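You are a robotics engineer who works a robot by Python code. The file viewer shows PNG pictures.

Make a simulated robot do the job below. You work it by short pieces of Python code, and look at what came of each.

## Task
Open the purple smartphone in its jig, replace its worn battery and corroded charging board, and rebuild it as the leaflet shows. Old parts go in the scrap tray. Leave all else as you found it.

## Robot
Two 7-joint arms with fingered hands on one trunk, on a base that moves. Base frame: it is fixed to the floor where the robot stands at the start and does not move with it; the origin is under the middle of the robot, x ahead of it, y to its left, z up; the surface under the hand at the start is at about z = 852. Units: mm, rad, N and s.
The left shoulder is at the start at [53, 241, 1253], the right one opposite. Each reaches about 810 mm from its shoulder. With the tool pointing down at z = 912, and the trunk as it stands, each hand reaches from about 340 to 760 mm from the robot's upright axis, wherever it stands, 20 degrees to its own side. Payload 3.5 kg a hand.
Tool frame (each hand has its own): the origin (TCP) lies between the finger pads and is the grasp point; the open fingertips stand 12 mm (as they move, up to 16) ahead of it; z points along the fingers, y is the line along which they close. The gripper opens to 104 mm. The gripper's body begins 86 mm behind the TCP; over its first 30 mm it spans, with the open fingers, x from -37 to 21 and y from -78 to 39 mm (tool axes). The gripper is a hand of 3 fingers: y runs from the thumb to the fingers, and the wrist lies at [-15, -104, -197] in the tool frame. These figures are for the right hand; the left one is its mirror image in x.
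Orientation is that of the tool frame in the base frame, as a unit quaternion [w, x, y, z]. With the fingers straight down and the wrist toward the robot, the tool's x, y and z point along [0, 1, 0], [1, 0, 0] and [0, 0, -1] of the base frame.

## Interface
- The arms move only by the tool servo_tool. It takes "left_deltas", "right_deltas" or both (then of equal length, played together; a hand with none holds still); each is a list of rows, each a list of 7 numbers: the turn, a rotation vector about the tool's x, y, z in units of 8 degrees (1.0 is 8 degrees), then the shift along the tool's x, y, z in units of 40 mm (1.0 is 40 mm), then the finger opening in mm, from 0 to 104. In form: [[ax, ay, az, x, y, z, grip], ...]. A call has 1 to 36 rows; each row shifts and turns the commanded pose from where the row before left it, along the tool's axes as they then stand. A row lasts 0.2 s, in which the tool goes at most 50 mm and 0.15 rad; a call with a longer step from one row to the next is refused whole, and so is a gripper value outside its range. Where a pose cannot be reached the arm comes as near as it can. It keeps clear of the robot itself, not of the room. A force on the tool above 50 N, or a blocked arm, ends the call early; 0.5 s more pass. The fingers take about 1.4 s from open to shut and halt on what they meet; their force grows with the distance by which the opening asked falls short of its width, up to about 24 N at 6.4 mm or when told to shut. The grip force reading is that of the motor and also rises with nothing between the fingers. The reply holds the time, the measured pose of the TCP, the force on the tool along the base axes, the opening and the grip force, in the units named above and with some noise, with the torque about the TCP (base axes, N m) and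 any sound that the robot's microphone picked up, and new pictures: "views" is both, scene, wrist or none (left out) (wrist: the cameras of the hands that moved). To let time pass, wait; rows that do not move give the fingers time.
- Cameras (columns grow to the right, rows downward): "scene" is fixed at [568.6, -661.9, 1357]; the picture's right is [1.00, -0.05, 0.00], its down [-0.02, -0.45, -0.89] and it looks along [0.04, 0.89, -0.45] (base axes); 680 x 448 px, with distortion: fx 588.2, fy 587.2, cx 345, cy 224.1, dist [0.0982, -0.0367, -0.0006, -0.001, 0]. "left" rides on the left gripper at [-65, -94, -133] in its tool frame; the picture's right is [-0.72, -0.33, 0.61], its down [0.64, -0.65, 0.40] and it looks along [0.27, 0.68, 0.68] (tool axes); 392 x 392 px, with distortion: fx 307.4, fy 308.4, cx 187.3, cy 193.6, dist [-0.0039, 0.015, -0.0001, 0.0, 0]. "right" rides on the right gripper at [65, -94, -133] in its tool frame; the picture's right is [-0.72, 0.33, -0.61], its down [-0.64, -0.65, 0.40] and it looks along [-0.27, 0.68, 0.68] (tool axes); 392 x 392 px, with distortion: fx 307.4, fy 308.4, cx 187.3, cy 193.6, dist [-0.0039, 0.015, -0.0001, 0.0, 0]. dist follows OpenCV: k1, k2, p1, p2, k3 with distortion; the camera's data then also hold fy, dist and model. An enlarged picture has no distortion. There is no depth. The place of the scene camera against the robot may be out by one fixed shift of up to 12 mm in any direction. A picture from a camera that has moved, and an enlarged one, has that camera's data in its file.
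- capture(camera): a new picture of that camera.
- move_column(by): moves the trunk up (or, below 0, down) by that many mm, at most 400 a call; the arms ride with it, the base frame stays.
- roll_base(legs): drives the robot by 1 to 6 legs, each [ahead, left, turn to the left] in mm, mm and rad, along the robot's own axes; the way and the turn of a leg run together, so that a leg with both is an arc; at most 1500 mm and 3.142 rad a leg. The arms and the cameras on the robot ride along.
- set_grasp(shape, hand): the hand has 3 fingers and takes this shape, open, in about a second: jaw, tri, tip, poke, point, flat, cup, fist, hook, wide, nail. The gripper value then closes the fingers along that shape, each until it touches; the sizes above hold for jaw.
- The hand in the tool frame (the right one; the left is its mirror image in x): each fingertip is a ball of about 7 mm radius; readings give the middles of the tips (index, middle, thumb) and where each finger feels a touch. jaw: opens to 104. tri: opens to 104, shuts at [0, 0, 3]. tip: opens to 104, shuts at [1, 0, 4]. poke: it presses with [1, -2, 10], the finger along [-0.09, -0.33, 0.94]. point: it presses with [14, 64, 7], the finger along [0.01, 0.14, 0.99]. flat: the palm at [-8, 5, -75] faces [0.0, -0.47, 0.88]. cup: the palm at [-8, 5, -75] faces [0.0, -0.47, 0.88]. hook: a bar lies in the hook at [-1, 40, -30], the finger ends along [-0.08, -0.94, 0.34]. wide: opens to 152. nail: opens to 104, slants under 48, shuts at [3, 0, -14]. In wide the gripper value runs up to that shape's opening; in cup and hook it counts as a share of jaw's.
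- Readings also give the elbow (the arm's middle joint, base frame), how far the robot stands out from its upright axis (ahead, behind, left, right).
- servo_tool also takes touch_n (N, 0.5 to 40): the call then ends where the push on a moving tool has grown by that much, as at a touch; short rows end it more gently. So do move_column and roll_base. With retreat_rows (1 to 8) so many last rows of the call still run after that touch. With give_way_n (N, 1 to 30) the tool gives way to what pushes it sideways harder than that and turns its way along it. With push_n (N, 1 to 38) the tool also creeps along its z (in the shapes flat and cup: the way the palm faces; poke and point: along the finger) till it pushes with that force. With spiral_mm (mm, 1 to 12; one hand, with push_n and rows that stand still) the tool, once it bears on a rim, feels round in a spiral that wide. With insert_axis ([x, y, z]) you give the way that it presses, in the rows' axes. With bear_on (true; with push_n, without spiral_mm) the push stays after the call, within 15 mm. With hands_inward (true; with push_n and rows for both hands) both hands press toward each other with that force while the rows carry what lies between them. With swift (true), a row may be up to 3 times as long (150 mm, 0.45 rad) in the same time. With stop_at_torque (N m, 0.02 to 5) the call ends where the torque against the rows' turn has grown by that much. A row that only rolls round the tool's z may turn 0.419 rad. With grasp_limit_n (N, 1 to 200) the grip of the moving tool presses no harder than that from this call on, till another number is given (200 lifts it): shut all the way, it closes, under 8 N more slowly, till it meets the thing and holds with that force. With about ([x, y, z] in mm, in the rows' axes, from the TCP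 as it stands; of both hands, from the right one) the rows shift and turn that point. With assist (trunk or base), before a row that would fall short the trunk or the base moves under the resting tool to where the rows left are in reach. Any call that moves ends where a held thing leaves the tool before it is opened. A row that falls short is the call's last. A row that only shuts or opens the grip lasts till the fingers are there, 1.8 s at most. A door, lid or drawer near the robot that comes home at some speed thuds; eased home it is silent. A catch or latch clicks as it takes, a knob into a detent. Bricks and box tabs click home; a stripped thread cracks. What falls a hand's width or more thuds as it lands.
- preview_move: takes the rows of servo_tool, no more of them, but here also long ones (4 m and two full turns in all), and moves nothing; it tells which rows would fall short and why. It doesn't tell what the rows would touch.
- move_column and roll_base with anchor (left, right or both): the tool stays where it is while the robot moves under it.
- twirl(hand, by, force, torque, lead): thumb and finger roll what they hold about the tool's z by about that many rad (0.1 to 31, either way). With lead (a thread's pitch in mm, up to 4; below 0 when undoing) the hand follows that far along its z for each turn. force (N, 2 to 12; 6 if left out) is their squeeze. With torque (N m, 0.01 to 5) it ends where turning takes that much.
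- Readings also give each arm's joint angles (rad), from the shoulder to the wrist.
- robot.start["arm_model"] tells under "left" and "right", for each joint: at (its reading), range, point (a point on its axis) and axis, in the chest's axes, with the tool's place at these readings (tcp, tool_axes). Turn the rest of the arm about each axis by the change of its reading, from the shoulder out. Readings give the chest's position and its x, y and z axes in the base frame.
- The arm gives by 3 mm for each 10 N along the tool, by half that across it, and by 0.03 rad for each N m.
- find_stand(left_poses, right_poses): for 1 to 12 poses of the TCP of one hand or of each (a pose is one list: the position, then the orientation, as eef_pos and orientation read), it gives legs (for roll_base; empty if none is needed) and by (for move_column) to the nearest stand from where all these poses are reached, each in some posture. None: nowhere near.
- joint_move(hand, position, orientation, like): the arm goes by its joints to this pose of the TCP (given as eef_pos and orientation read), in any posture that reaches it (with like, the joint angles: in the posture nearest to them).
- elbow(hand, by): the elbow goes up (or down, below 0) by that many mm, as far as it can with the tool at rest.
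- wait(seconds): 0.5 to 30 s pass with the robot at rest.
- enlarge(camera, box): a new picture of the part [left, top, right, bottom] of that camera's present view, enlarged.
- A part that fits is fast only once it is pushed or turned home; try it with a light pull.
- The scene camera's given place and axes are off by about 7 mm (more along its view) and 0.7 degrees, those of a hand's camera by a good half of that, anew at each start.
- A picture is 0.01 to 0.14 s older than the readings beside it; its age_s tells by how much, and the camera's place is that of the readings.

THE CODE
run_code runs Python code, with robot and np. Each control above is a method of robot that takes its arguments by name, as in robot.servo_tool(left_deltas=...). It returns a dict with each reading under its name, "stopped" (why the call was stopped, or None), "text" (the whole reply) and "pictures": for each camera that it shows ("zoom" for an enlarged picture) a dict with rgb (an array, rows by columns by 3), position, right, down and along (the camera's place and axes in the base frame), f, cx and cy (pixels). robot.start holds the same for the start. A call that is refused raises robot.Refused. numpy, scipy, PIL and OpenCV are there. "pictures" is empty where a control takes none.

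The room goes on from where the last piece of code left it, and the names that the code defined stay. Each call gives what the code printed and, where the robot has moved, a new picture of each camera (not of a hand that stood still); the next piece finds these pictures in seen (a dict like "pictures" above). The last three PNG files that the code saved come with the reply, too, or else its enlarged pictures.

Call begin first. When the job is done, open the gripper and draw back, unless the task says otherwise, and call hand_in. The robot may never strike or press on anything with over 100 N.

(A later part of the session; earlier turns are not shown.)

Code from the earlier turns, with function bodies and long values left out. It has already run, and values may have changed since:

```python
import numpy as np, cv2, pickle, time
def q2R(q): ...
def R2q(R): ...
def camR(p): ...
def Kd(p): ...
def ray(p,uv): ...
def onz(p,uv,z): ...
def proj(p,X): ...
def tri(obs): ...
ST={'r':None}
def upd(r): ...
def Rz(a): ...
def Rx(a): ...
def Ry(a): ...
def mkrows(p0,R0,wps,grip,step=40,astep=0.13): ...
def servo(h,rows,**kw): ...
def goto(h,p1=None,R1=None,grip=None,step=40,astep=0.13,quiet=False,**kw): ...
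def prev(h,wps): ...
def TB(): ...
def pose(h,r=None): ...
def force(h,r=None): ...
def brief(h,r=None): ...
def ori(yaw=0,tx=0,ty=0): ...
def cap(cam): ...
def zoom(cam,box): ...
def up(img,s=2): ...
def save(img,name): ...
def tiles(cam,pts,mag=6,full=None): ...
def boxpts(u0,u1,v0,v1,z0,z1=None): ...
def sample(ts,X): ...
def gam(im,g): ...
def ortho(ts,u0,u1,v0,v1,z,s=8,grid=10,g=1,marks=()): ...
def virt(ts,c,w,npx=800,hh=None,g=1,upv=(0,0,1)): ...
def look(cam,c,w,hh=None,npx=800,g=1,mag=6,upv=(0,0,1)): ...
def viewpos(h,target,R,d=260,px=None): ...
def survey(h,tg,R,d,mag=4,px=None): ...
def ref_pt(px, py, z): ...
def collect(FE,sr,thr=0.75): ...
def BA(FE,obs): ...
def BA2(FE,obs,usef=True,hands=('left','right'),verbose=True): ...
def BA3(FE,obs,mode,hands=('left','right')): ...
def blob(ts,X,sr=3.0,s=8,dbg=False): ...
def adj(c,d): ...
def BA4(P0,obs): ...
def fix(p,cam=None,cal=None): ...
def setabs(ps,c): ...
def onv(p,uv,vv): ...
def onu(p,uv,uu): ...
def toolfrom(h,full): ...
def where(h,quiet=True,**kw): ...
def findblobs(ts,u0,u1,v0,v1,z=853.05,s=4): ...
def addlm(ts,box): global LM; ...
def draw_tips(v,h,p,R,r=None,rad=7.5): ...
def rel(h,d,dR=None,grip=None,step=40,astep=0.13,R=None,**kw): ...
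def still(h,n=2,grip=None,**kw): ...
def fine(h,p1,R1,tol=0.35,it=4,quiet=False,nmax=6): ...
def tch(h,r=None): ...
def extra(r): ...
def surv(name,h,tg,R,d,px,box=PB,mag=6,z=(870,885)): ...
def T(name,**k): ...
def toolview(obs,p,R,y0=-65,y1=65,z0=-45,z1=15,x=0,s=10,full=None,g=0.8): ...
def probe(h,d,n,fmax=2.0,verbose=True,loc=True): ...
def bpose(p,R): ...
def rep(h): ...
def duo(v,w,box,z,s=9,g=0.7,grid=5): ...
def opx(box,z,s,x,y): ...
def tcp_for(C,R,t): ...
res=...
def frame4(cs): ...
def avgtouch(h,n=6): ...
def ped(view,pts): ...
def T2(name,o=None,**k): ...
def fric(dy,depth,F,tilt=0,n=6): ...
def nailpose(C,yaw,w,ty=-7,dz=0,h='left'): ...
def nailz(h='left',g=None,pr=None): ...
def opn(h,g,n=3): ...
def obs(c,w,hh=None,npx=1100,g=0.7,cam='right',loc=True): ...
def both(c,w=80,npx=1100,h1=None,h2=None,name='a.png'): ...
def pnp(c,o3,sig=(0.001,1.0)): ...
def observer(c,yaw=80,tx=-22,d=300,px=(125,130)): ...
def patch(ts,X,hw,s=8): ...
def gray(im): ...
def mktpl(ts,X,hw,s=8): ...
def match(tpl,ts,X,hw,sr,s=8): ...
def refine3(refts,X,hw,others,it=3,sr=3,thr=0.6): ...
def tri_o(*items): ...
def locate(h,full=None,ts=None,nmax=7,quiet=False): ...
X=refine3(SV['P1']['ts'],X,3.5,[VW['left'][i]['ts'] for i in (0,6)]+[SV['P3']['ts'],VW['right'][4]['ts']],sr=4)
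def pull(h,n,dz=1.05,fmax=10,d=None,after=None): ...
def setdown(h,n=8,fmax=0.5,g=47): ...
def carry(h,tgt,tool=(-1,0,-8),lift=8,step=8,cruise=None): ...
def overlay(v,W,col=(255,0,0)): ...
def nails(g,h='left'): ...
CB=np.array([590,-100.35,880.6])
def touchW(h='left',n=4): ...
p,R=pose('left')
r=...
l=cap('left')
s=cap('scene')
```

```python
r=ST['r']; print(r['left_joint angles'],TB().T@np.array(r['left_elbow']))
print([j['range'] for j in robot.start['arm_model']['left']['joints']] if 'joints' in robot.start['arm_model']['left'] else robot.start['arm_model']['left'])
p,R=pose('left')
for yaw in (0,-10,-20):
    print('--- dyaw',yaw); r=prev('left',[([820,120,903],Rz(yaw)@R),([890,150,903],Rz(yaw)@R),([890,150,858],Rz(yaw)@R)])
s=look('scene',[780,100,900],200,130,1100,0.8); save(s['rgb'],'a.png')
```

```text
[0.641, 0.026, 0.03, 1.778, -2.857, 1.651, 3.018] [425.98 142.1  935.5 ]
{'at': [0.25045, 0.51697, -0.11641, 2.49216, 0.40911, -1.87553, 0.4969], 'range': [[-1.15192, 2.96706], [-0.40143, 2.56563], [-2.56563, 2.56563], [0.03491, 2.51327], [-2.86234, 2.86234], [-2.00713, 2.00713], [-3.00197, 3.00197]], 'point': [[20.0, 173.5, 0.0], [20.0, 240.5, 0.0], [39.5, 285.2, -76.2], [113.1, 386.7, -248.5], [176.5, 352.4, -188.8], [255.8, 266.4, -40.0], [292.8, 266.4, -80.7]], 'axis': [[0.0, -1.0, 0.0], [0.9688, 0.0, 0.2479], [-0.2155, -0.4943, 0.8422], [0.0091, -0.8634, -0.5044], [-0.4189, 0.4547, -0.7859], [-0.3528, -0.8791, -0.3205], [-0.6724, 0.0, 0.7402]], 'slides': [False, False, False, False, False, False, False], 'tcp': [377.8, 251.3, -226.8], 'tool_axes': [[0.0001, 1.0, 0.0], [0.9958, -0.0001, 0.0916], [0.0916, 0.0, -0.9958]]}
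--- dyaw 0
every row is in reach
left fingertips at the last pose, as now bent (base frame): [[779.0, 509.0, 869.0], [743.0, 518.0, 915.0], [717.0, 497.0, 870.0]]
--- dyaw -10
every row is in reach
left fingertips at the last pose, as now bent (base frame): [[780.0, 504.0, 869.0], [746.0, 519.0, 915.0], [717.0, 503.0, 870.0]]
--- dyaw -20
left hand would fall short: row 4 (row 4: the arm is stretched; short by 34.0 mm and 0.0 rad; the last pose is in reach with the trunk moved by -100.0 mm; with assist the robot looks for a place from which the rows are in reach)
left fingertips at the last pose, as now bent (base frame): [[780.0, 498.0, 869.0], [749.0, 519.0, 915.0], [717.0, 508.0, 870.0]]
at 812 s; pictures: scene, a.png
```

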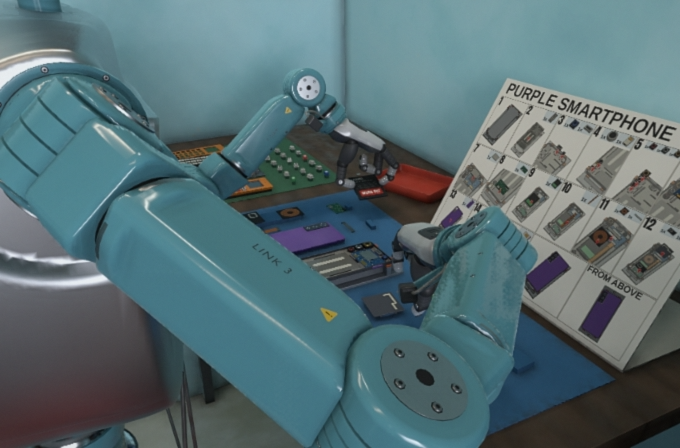

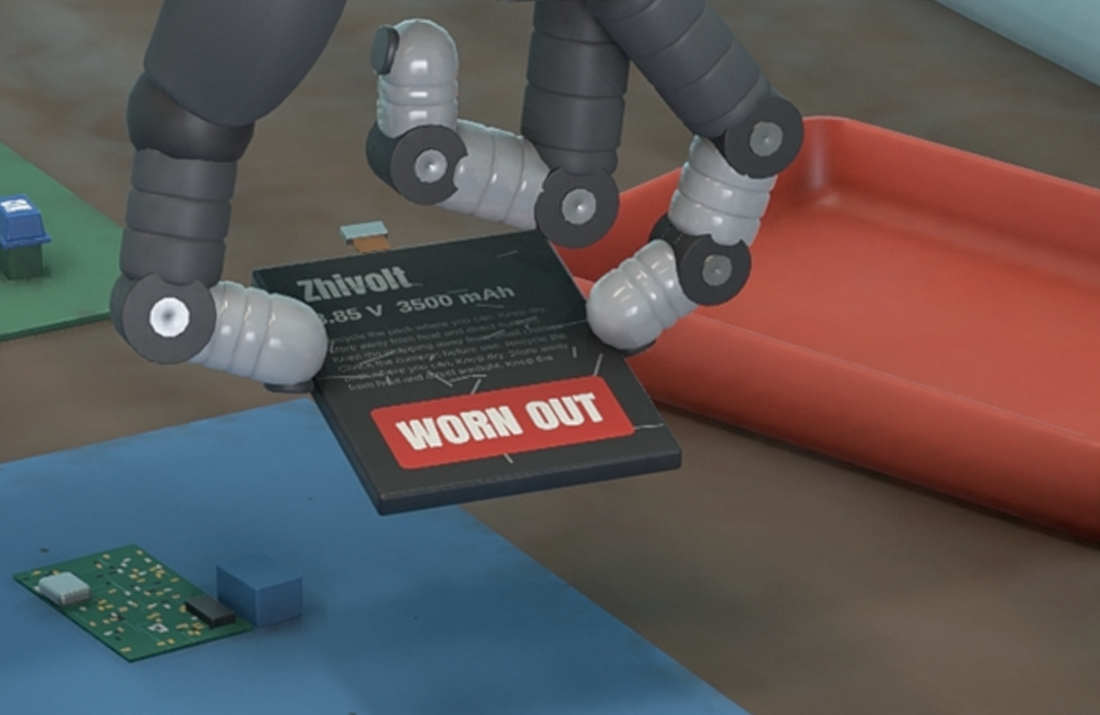

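```python
def elb(h='left'): 
    r=ST['r']; e=TB().T@np.array(r[h+'_elbow']); print('   elbow',e,r[h+'_joint angles']); return e
for i in range(4):
    r=rel('left',[34,17,-3],Rz(-1.5),step=6,astep=0.03); rep('left'); e=elb()
    if r['stopped'] or e[2]<925: break
s=look('scene',[880,140,880],240,150,1100,0.8); save(s['rgb'],'a.png')
```

```text
left p [785.9  100.39 901.3 ] F [-0.36  0.16 -0.2 ] gap 50.4 gf 10.2 [[3.6, 28.1, -6.1], None, [2.8, -27.6, -5.0]]
   elbow [450.61 161.58 954.3 ] [0.737, 0.099, 0.01, 1.595, -2.773, 1.569, 2.99]
   left p [821.43 118.01 898.3 ] F [-0.21 -0.23 -0.5 ] gap 50.4 gf 9.9 [[3.3, 28.5, -5.4], None, [1.7, -28.3, -4.9]]
   elbow [474.63 190.89 981.1 ] [0.846, 0.204, -0.077, 1.379, -2.642, 1.445, 2.976]
   left p [855.43 134.46 894.6 ] F [-0.93 -0.35 -0.3 ] gap 50.3 gf 9.7 [[3.7, 29.4, -6.2], None, [2.9, -27.1, -5.6]]
   elbow [ 497.48  195.8  1007.4 ] [0.974, 0.213, -0.08, 1.126, -2.606, 1.353, 2.861]
   left p [889.11 151.38 891.1 ] F [-1.08  0.05 -0.5 ] gap 50.3 gf 9.7 [[4.1, 28.8, -5.9], None, [2.5, -26.6, -5.5]]
   elbow [ 525.62  196.13 1058.2 ] [1.159, 0.227, -0.129, 0.75, -2.522, 1.21, 2.714]
at 819 s; pictures: scene, left, a.png
```

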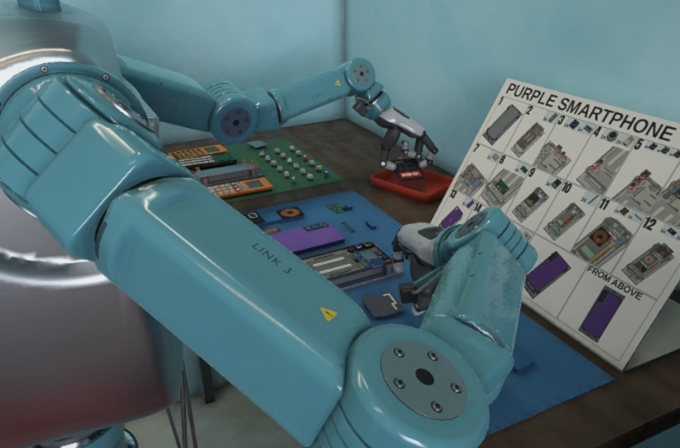

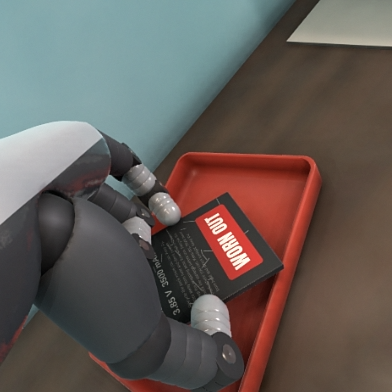

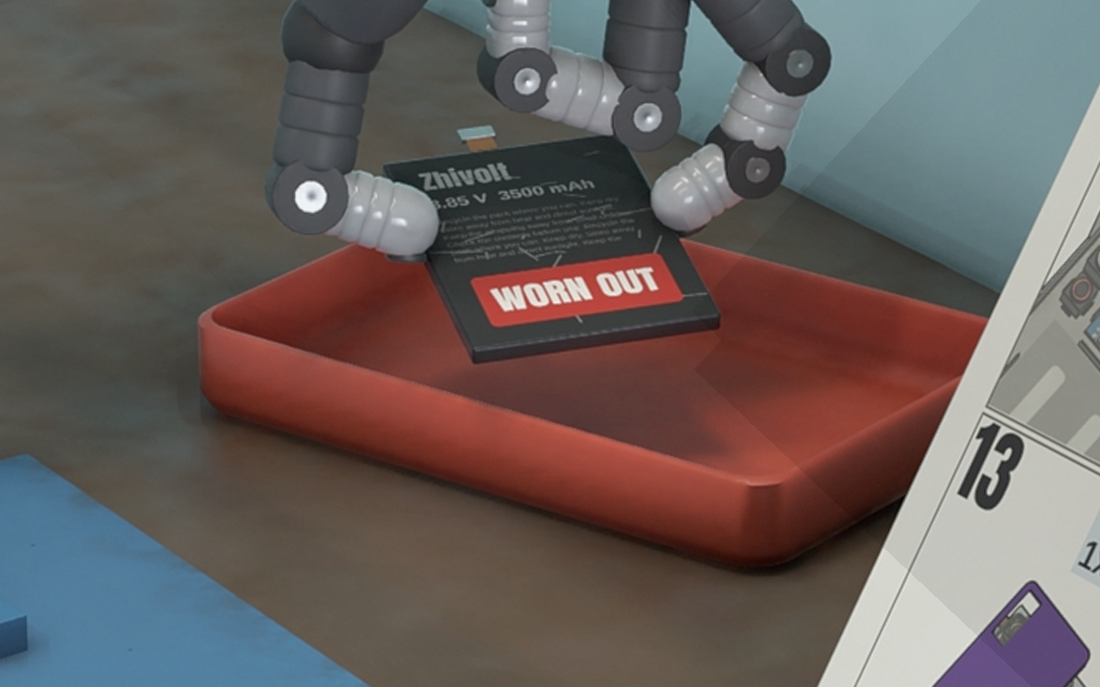

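```python
l=cap('left'); 
X,res=tri((l,(317,160)),(s,(768,490))); print(X,res)
for z in (870,):
    print(onz(l,[(317,160),(181,154),(258,390),(190,153),(305,156),(321,175),(92,355),(125,390)],z))
    print(onz(s,[(765,488),(200,318),(480,408),(340,243),(690,238),(985,318),(960,385)],z))
p,R=pose('left')
pts=[p+R@np.array(t) for t in [(0,-63,-18),(0,60,-30),(0,48,-15),(0,0,0)]]; print(pts)
save(ortho([l],800,1000,40,260,870,s=4,grid=20,marks=pts),'a.png')
```

```text
Traceback (most recent call last):
  File "code117", line 2, in <module>
    X,res=tri((l,(317,160)),(s,(768,490))); print(X,res)
          ~~~^^^^^^^^^^^^^^^^^^^^^^^^^^^^^
TypeError: tri() takes 1 positional argument but 2 were given
at 819 s; pictures: none, as the robot has not moved
```

```python
X,res=tri([(l,(317,160)),(s,(768,490))]); print(X,res)
for z in (870,):
    print(onz(l,[(317,160),(181,154),(258,390),(190,153),(305,156),(321,175),(92,355),(125,390)],z))
    print(onz(s,[(765,488),(200,318),(480,408),(340,243),(690,238),(985,318),(960,385)],z))
p,R=pose('left')
pts=[p+R@np.array(t) for t in [(0,-63,-18),(0,60,-30),(0,48,-15),(0,0,0)]]; print(pts)
save(ortho([l],800,1000,40,260,870,s=4,grid=20,marks=pts),'a.png')
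```

```text
[883.56  62.97 871.6 ] [0.41 0.41]
[[884.07  62.4  870.  ]
 [988.38  99.74 870.  ]
 [834.86 179.09 870.  ]
 [980.16  95.36 870.  ]
 [892.4   62.66 870.  ]
 [875.95  70.34 870.  ]
 [925.99 246.55 870.  ]
 [890.08 236.8  870.  ]]
[[886.46  67.56 870.  ]
 [836.29 216.94 870.  ]
 [860.3  137.43 870.  ]
 [887.52 240.43 870.  ]
 [957.6  198.37 870.  ]
 [984.17 119.83 870.  ]
 [955.25  90.9  870.  ]]
[array([830.49, 175.36, 907.91]), array([946.3 , 134.52, 921.84]), array([934.6 , 136.75, 906.76]), array([889.11, 151.38, 891.1 ])]
at 819 s; pictures: a.png
```

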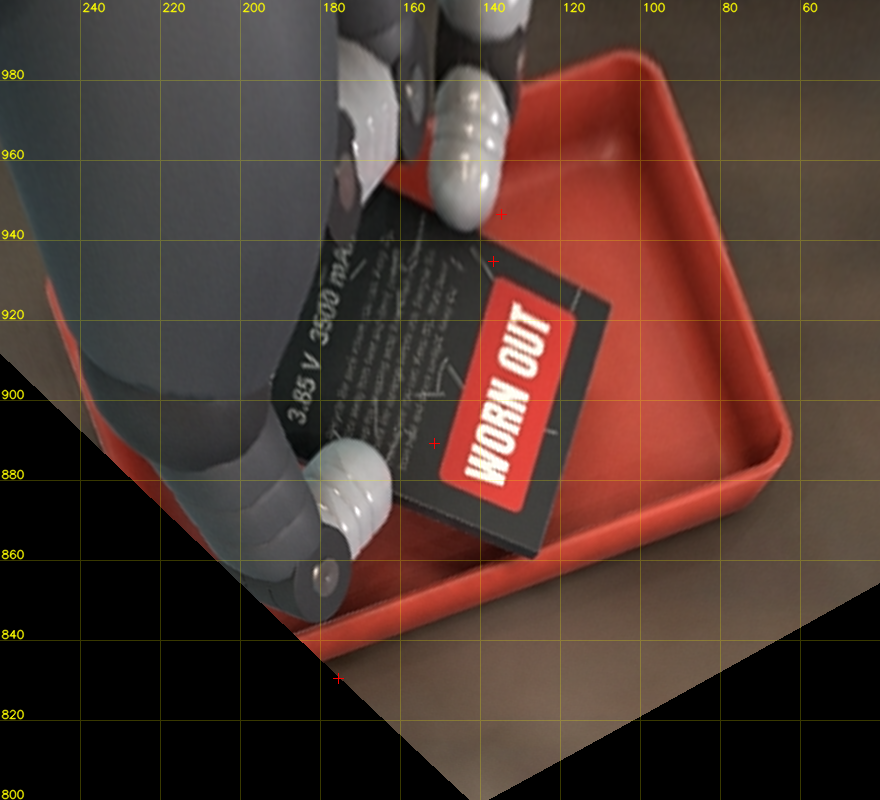

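```python
p,R=pose('left')
r=prev('left',[([907,172,885],R),([907,172,854],R)])
if 'every row' in r['text']:
    r=rel('left',np.array([907,172,885])-p,step=5); rep('left'); elb()
    r=rel('left',[0,0,-18],step=3,touch_n=2.5); rep('left'); elb()
s=look('scene',[900,160,870],240,150,1100,0.8); save(s['rgb'],'a.png')
```

```text
left hand would fall short: row 2 (row 2: the arm is stretched; short by 21.0 mm and 0.0 rad; the last pose is in reach with the trunk moved by -100.0 mm; with assist the robot looks for a place from which the rows are in reach)
left fingertips at the last pose, as now bent (base frame): [[786.0, 534.0, 867.0], [751.0, 547.0, 912.0], [723.0, 531.0, 867.0]]
at 819 s; pictures: scene, a.png
```

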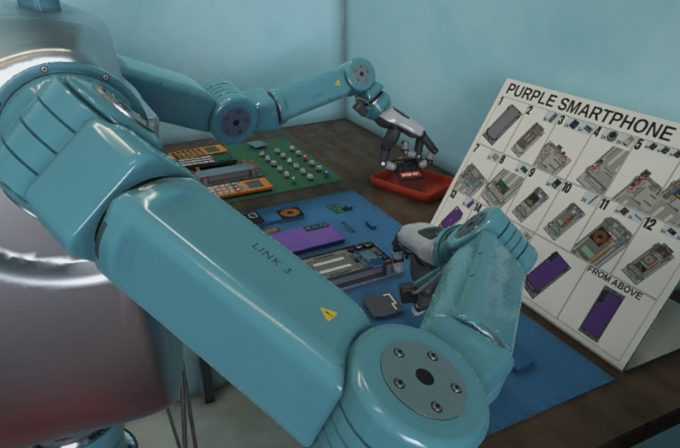

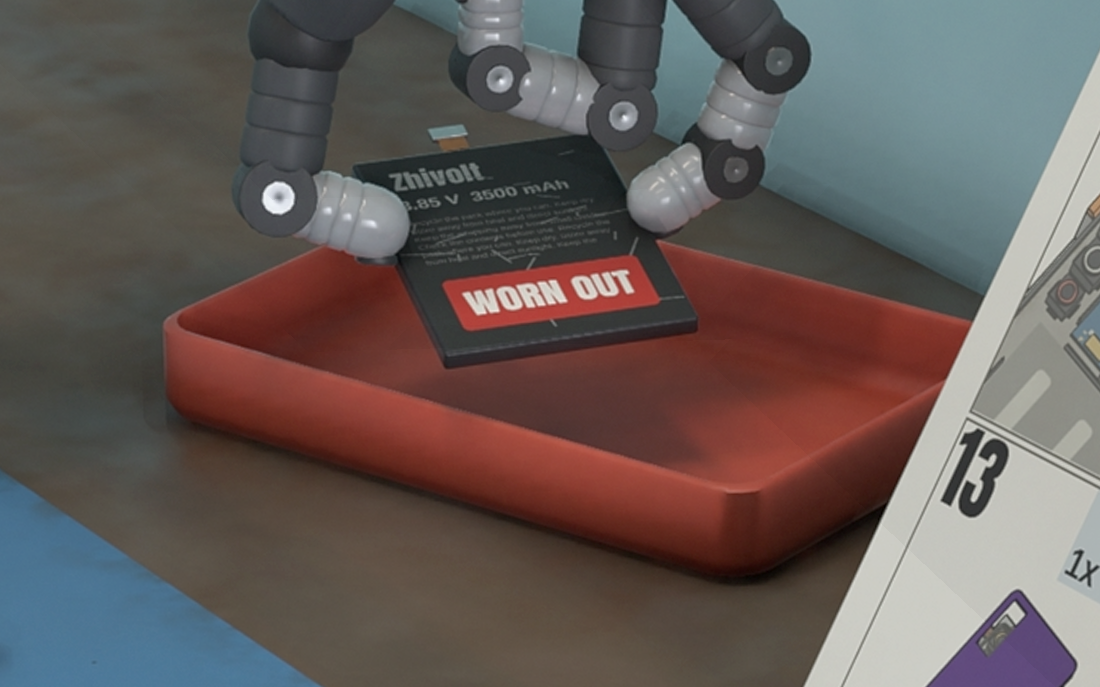

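```python
rel('right',[0,-20,110]); rep('right')
r=upd(robot.move_column(by=-80,anchor='left')); extra(r); print(r['stopped']); rep('left'); elb(); rep('right'); elb('right'); print(r['text'].split('\n')[-4:])
p,R=pose('left')
r=prev('left',[([907,170,885],R),([907,170,852],R)])
s=look('scene',[900,160,870],240,150,1100,0.8); save(s['rgb'],'a.png')
```

```text
right p [ 631.85 -270.81 1015.9 ] F [ 0.31 -0.03 -0.2 ] gap 60.3 gf 0.1 None
None
   left p [888.7  152.66 892.5 ] F [ 0.6  -0.38 -1.2 ] gap 50.3 gf 10.2 [[4.3, 29.6, -6.1], None, [2.0, -27.1, -5.3]]
   elbow [541.33 211.19 971.2 ] [1.215, 0.286, -0.138, 1.103, -2.51, 1.484, 2.889]
   right p [ 631.89 -270.72  935.9 ] F [ 1.   -0.45 -0.3 ] gap 60.3 gf 0.1 None
   elbow [ 409.58 -594.34  973.9 ] [0.801, 0.986, -0.424, 2.082, 1.859, -1.157, -0.668]
['robot x, y, heading: [217.5, -18.8, 0.43]', 'stands out: [766.0, 240.0, 383.0, 563.0]', 'chest position: [287.9, 11.3, 1109.2]', 'chest axes: [[0.888, 0.4053, -0.217], [-0.4152, 0.9097, 0.0], [0.1974, 0.0901, 0.9762]]']
every row is in reach
left fingertips at the last pose, as now bent (base frame): [[788.0, 531.0, 863.0], [753.0, 544.0, 908.0], [725.0, 527.0, 863.0]]
at 822 s; pictures: scene, right, a.png
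```

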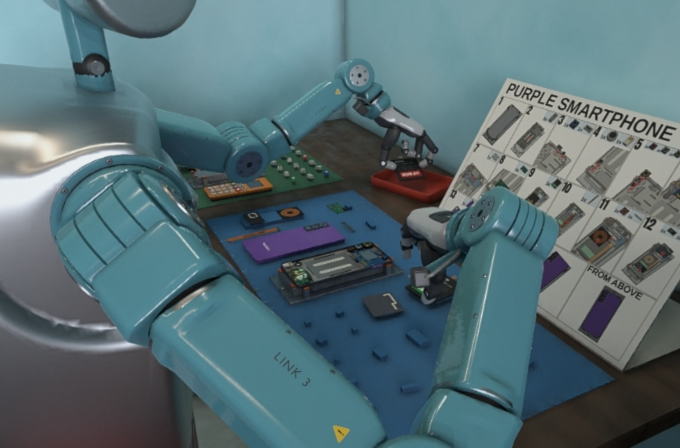

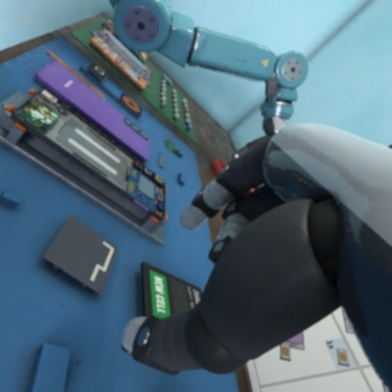

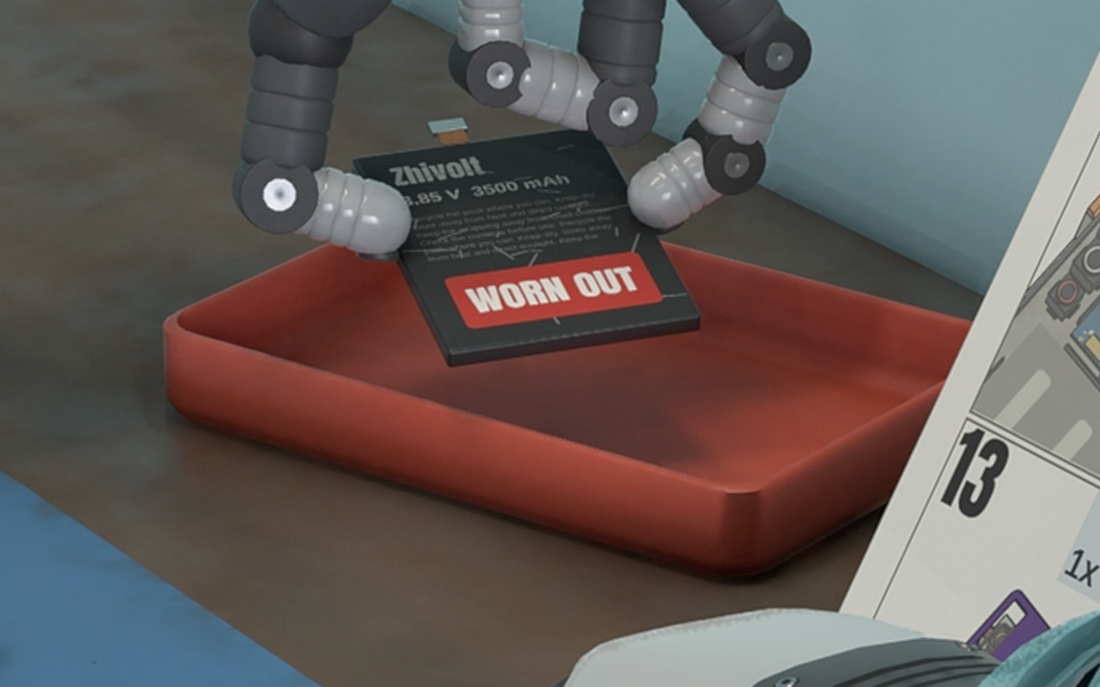

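```python
p,R=pose('left')
r=rel('left',np.array([908,168,885])-p,step=5); rep('left'); elb()
r=rel('left',[0,0,-20],step=3,touch_n=2.5); rep('left'); elb()
s=look('scene',[900,160,870],240,150,1100,0.8); save(s['rgb'],'a.png')
```

```text
left p [909.51 166.62 884.1 ] F [-0.26 -0.1   0.  ] gap 50.3 gf 10.1 [[3.1, 29.5, -5.9], None, [2.4, -27.2, -4.8]]
   elbow [552.83 212.35 992.  ] [1.295, 0.284, -0.141, 0.906, -2.498, 1.4, 2.8]
   left p [908.   166.21 864.6 ] F [-0.08 -0.18 -0.2 ] gap 50.3 gf 9.9 [[4.4, 29.3, -6.0], None, [1.3, -26.8, -5.4]]
   elbow [550.99 213.62 985.1 ] [1.265, 0.283, -0.143, 0.892, -2.494, 1.358, 2.782]
at 825 s; pictures: scene, left, a.png
```

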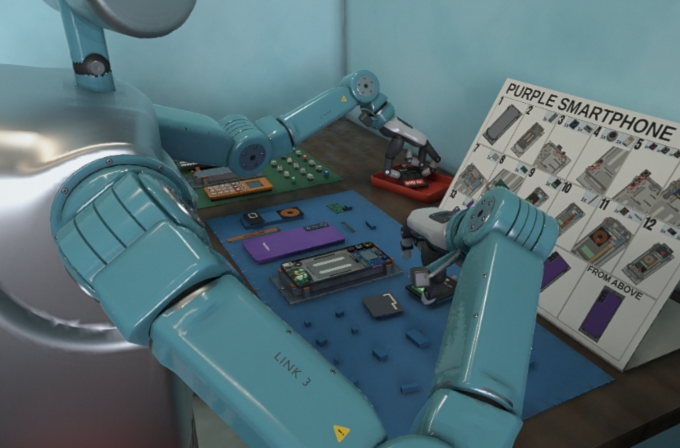

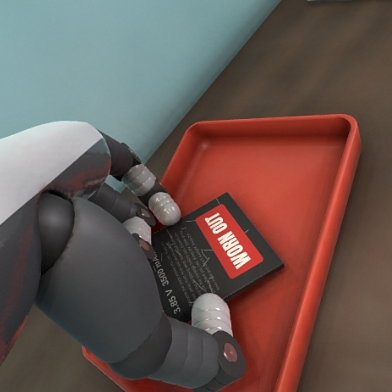

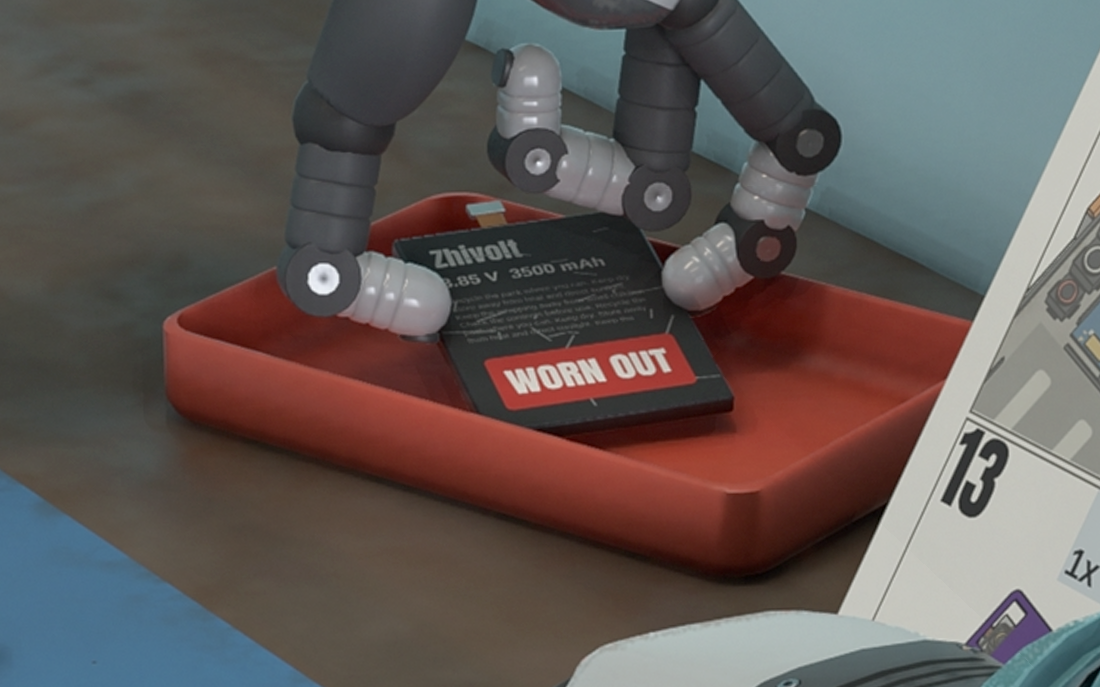

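```python
p,f=probe('left',[0,0,-2.0],8,0.9,loc=False)
r=opn('left',56); rep('left')
r=rel('left',[0,0,12],step=4); r=rel('left',[-5,0,35],step=10); rep('left'); elb()
s=look('scene',[900,160,870],240,150,1100,0.8); save(s['rgb'],'a.png')
```

```text
0 [908.16 167.78 862.9 ] F [0.18 0.42 0.42] gap 50.3 [[4.3, 29.4, -6.4], None, [2.2, -27.0, -4.1]]
   1 [908.57 167.71 860.3 ] F [-0.27  0.47  0.33] gap 50.3 [[3.4, 28.9, -5.8], None, [1.7, -26.8, -5.4]]
   2 [908.54 166.18 858.4 ] F [0.41 0.75 0.29] gap 50.3 [[2.4, 29.2, -5.7], None, [2.0, -26.4, -5.3]]
   3 [908.74 166.86 854.9 ] F [0.35 0.91 0.51] gap 50.3 [[0.9, 29.8, -6.7], None, [3.1, -28.3, -5.3]]
   4 [908.79 167.72 853.4 ] F [0.33 0.53 0.21] gap 50.1 [[1.4, 28.4, -5.6], None, [2.0, -26.5, -4.9]]
   5 [909.05 166.83 851.3 ] F [0.05 0.65 0.94] gap 50.1 [[0.1, 29.4, -6.2], None, [2.1, -26.8, -5.7]]
   left p [908.83 166.82 854.4 ] F [ 0.25 -0.15  1.58] gap 55.6 gf 0.1 [None, None, [3.1, -29.8, -1.0]]
   left p [905.46 167.14 897.5 ] F [-0.15  0.4   0.6 ] gap 55.1 gf 0.2 None
   elbow [557.6  216.34 997.4 ] [1.302, 0.298, -0.154, 0.951, -2.487, 1.438, 2.829]
at 837 s; pictures: scene, left, a.png
```

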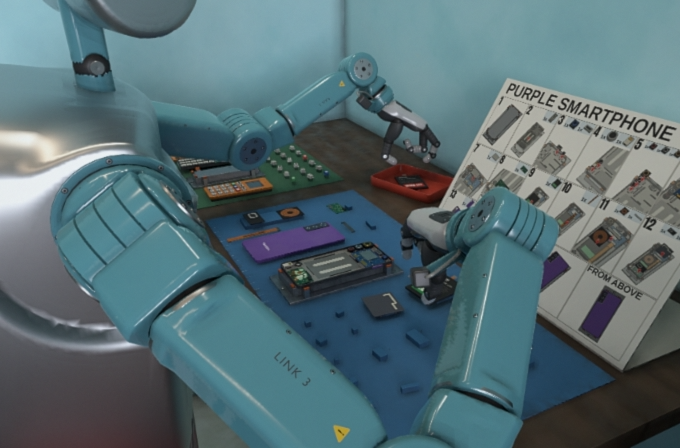

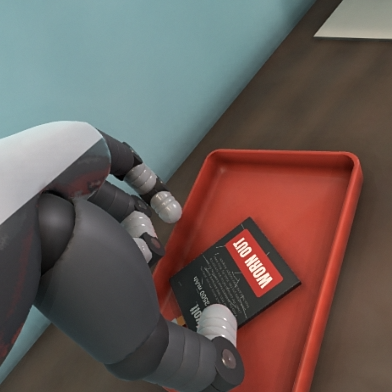

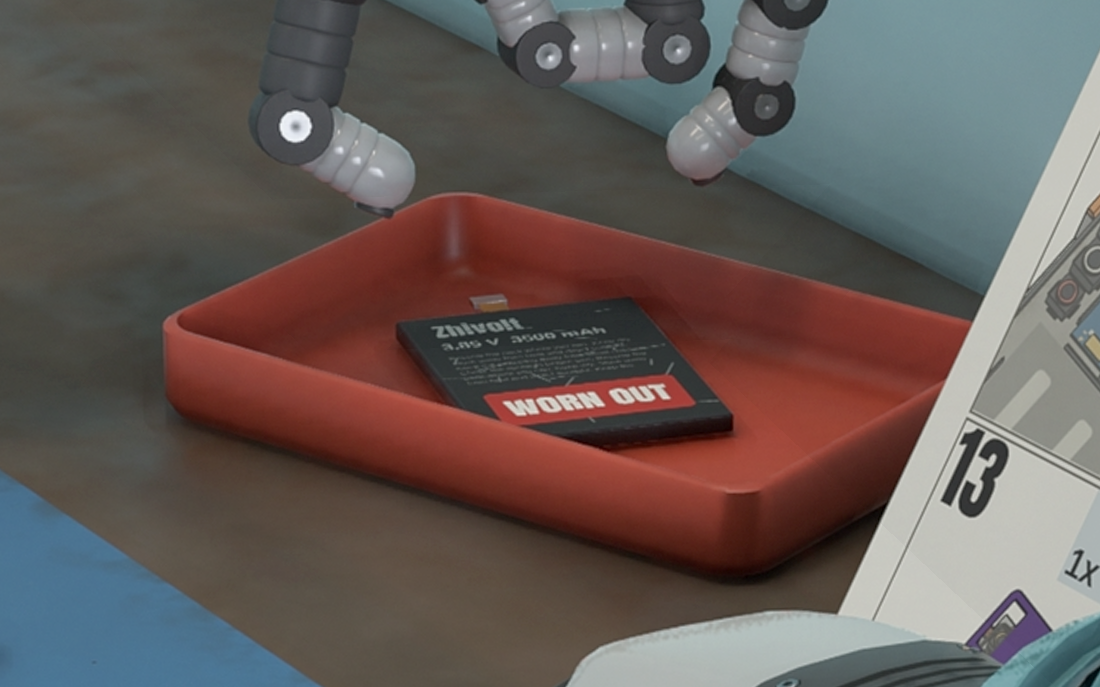

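```python
r=upd(robot.move_column(by=80)); extra(r); rep('left'); rep('right')
r=goto('left',[760,130,1010],ori(-40),step=25); elb()
import inspect; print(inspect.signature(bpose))
pp=bpose([660,60,1010],ori(-80)); print(pp)
```

```text
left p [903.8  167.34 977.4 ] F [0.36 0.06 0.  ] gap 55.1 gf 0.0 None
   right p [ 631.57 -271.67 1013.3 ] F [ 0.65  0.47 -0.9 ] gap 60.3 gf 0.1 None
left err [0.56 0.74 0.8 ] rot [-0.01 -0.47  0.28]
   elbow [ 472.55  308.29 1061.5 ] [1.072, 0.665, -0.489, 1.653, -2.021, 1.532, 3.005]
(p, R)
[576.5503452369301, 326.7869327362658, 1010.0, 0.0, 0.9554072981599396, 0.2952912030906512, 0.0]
at 840 s; pictures: scene, right, left
```

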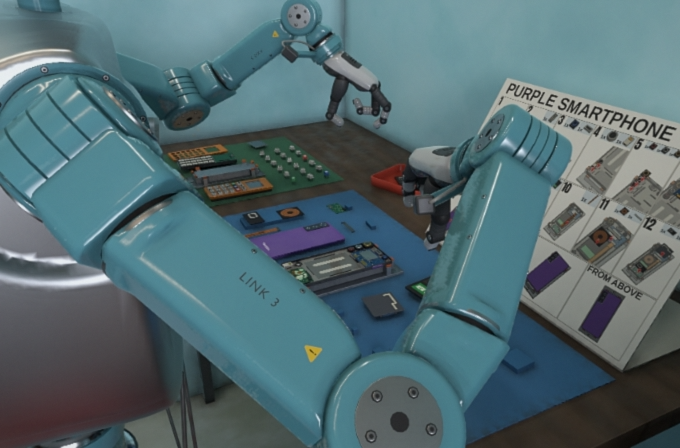

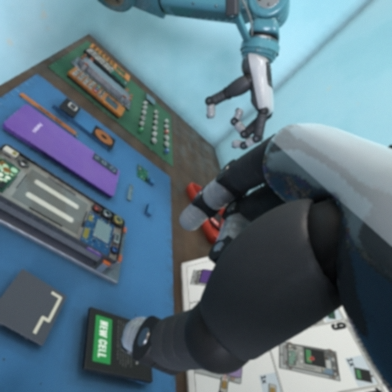

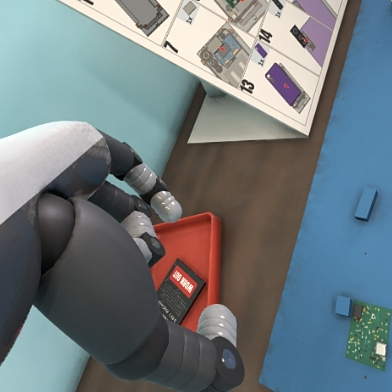

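```python
prev('left',[([620,20,1000],ori(-92))])
r=goto('left',[620,20,1000],ori(-92),step=20,astep=0.1); elb()
r=goto('left',[530,-90,940],ori(-92),step=20,astep=0.1); elb()
r=opn('left',16); rep('left')
```

```text
every row is in reach
left fingertips at the last pose, as now bent (base frame): [[569.0, 241.0, 1008.0], [563.0, 280.0, 1048.0], [543.0, 307.0, 1009.0]]
left err [-1.27 -0.14  0.1 ] rot [ 0.   0.  -0.2]
   elbow [ 473.37  282.45 1035.4 ] [1.016, 0.578, -0.574, 1.925, -1.614, 1.702, 2.59]
left err [-0.5  -1.67  0.2 ] rot [ 0.09 -0.14 -0.09]
   elbow [463.54 228.72 984.  ] [0.853, 0.391, -0.812, 2.194, -1.951, 1.597, 2.892]
   left p [529.58 -91.27 940.2 ] F [ 0.04 -0.13 -0.04] gap 16.6 gf 0.1 None
at 846 s; pictures: scene, left
```

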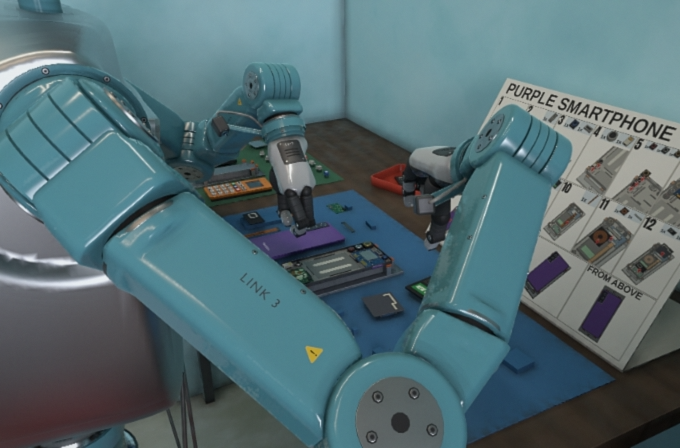

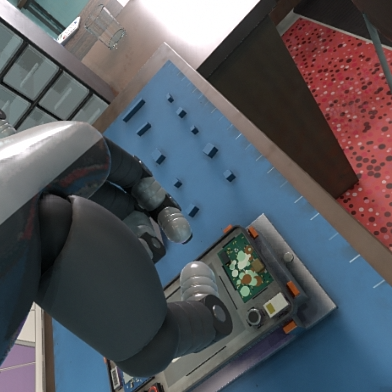

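```python
r=goto('left',[600,20,1030],ori(-70),step=25,astep=0.1); elb()
LIKE=[1.881,0.384,-2.082,2.196,0.682,-1.171,2.21]
pp=bpose([620,20,1020],ori(-60))
try:
    r=upd(robot.joint_move(hand='left',position=pp[:3],orientation=pp[3:],like=LIKE)); extra(r); print(r['stopped']); rep('left'); elb()
except robot.Refused as e: print('refused',e)
```

```text
left err [-0.85  2.68 -0.7 ] rot [-0.56  0.25  0.06]
   elbow [469.43 247.57 999.6 ] [0.885, 0.414, -0.297, 2.169, -1.873, 1.934, 3.009]
None
   left p [ 619.44   19.98 1019.9 ] F [-0.43 -0.46  0.  ] gap 16.7 gf 0.0 None
   elbow [ 457.57  356.45 1137.2 ] [1.405, 0.918, -1.094, 2.173, 1.44, -1.225, 0.157]
at 853 s; pictures: scene, left
```

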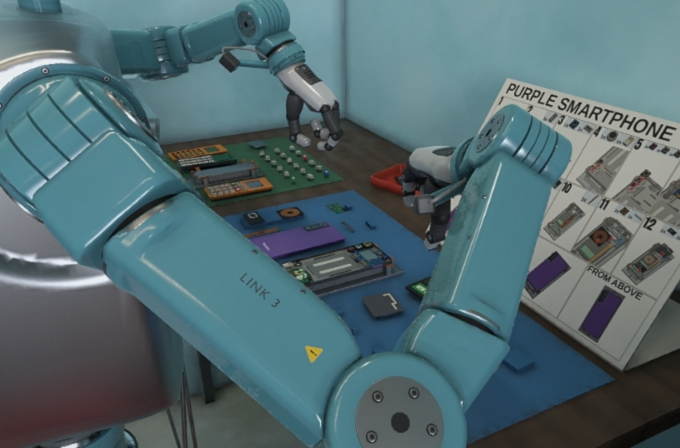

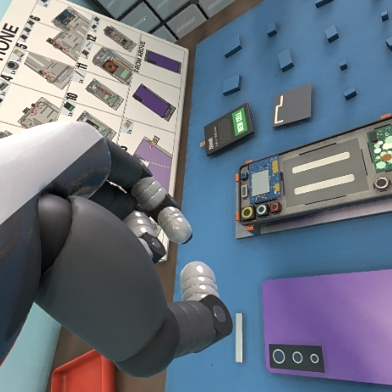

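```python
CU=np.array([520.3,-100.7,879.8])
observer(CU+[8,0,0],70,-22,300); elb('right')
pu,Ru=nailpose([CU[0],CU[1],877.9],-93,9.0,-7); print(pu,Ru)
r=goto('left',pu+[10,10,60],Ru,step=25,astep=0.1); elb()
r=opn('left',9); rep('left')
r=goto('left',pu+[0,0,12],Ru,step=10); elb()
p,R=fine('left',pu+[0,0,5],Ru,it=3); W=nailz()
v,x=both(CU+[5,0,3],80)
save(np.vstack([overlay(v,W),overlay(x,W)]),'a.png')
```

```text
observer tcp [ 543.23 -256.4   904.  ] cam [ 435.3  -362.88  992.1 ]
   elbow [ 282.6  -596.48 1010.8 ] [0.103, 0.981, -0.265, 2.32, 1.464, -0.862, -0.616]
[ 522.51 -101.6   869.8 ] [[ 0.99 -0.05 -0.12]
 [-0.05 -1.    0.05]
 [-0.12 -0.05 -0.99]]
left err [-1.33  1.69 -1.4 ] rot [ 0.07  0.05 -0.16]
   elbow [ 504.91  268.72 1078.5 ] [1.265, 0.557, -1.281, 2.068, 1.482, -1.216, -0.18]
   left p [531.48 -89.49 928.6 ] F [0.17 0.03 0.01] gap 7.9 gf 0.1 None
left err [ 0.7  -2.26 -0.2 ] rot [-0.16 -0.01  0.1 ]
   elbow [ 499.14  258.39 1051.  ] [1.176, 0.525, -1.347, 2.028, 1.365, -1.148, -0.197]
 fine left n 6 e [ 0.76  2.3  -6.8 ] er [ 0.11 -0.06 -0.03]
 fine left n 6 e [ 0.26 -0.66  0.07] er [ 0.11 -0.03 -0.05]
 fine left n 6 e [-0.07  0.65  0.05] er [ 0.1   0.05 -0.03]
 fine left n 6 e [ 0.2  -0.44 -0.7 ] er [ 0.16  0.1  -0.02]
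  nails idx [ 516.42 -106.93  883.47] [ 524.84 -106.99  883.93] th [524.3  -93.92 883.67] [516.04 -93.15 885.09]
at 860 s; pictures: scene, right, left, a.png
```

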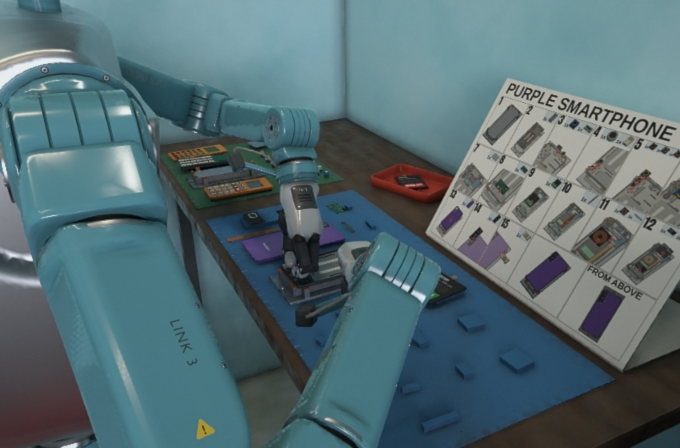

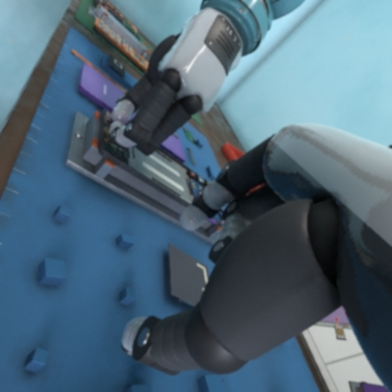

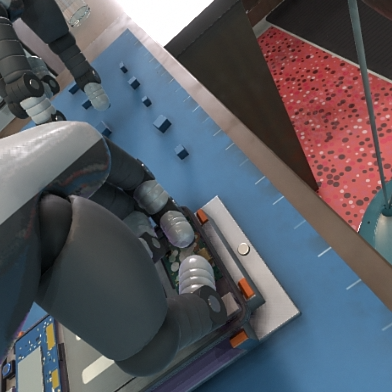

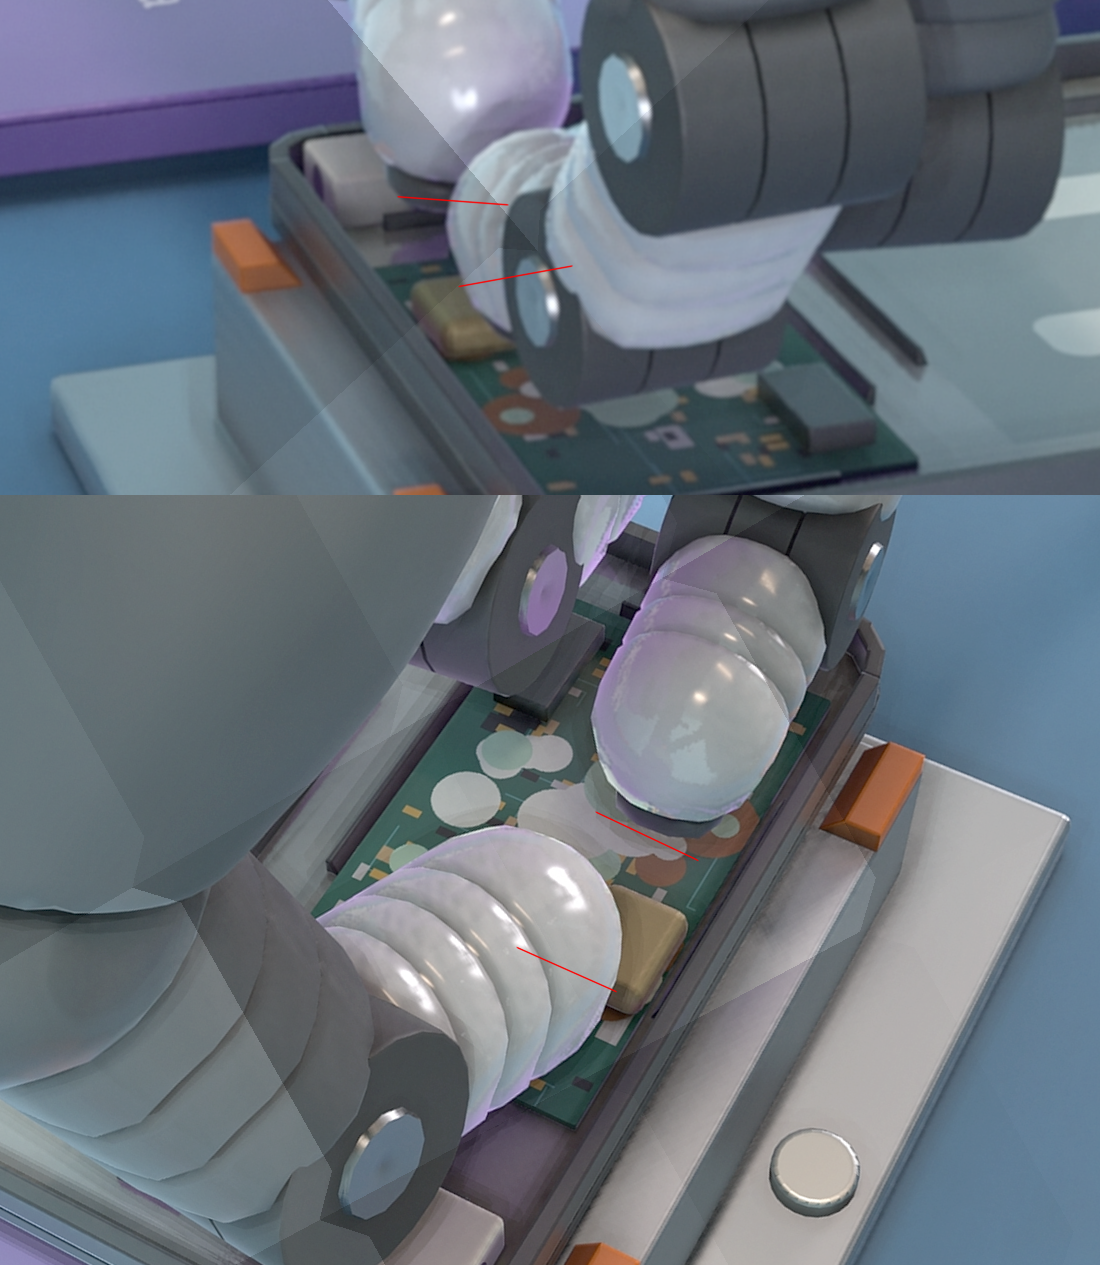

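```python
p,f=probe('left',[0,0,-1.05],7,0.8)
touchW(n=3); W=nailz()
v,x=both(CU+[5,0,3],80)
save(np.vstack([overlay(v,W),overlay(x,W)]),'a.png')
```

```text
0 [ 522.3  -101.05  874.59] F [ 0.11 -0.06 -0.06] gap 8.0 None
   1 [ 522.35 -101.02  873.52] F [ 0.05 -0.32 -0.19] gap 8.0 None
   2 [ 523.19 -101.5   872.62] F [-0.01 -0.32 -0.61] gap 8.0 None
   3 [ 522.75 -102.43  871.66] F [-0.13  0.1  -0.19] gap 8.0 None
   4 [ 522.75 -102.45  870.42] F [0.01 0.06 0.09] gap 8.0 None
   5 [ 522.63 -102.45  869.64] F [ 0.26 -0.13  0.05] gap 8.0 None
   6 [ 522.68 -102.63  869.06] F [ 0.27 -0.63  1.59] gap 10.0 [[-4.5, 14.3, -6.8], None, None]
   idx [-4.3  13.37 -7.4 ] mid None th None F [-0.53 -0.4   2.5 ] gap,gf [9.3  0.03] tips [ -3.2  12.5 -13.   -1.9 -13.3 -15.4]
   tcp [ 522.49 -102.69  869.49] touch world [array([ 518.4, -116.2,  876.7]), None, None]
  nails idx [ 516.66 -109.11  877.4 ] [ 525.09 -109.18  877.85] th [524.63 -94.81 877.63] [516.37 -94.04 879.07]
at 871 s; pictures: scene, left, a.png
```

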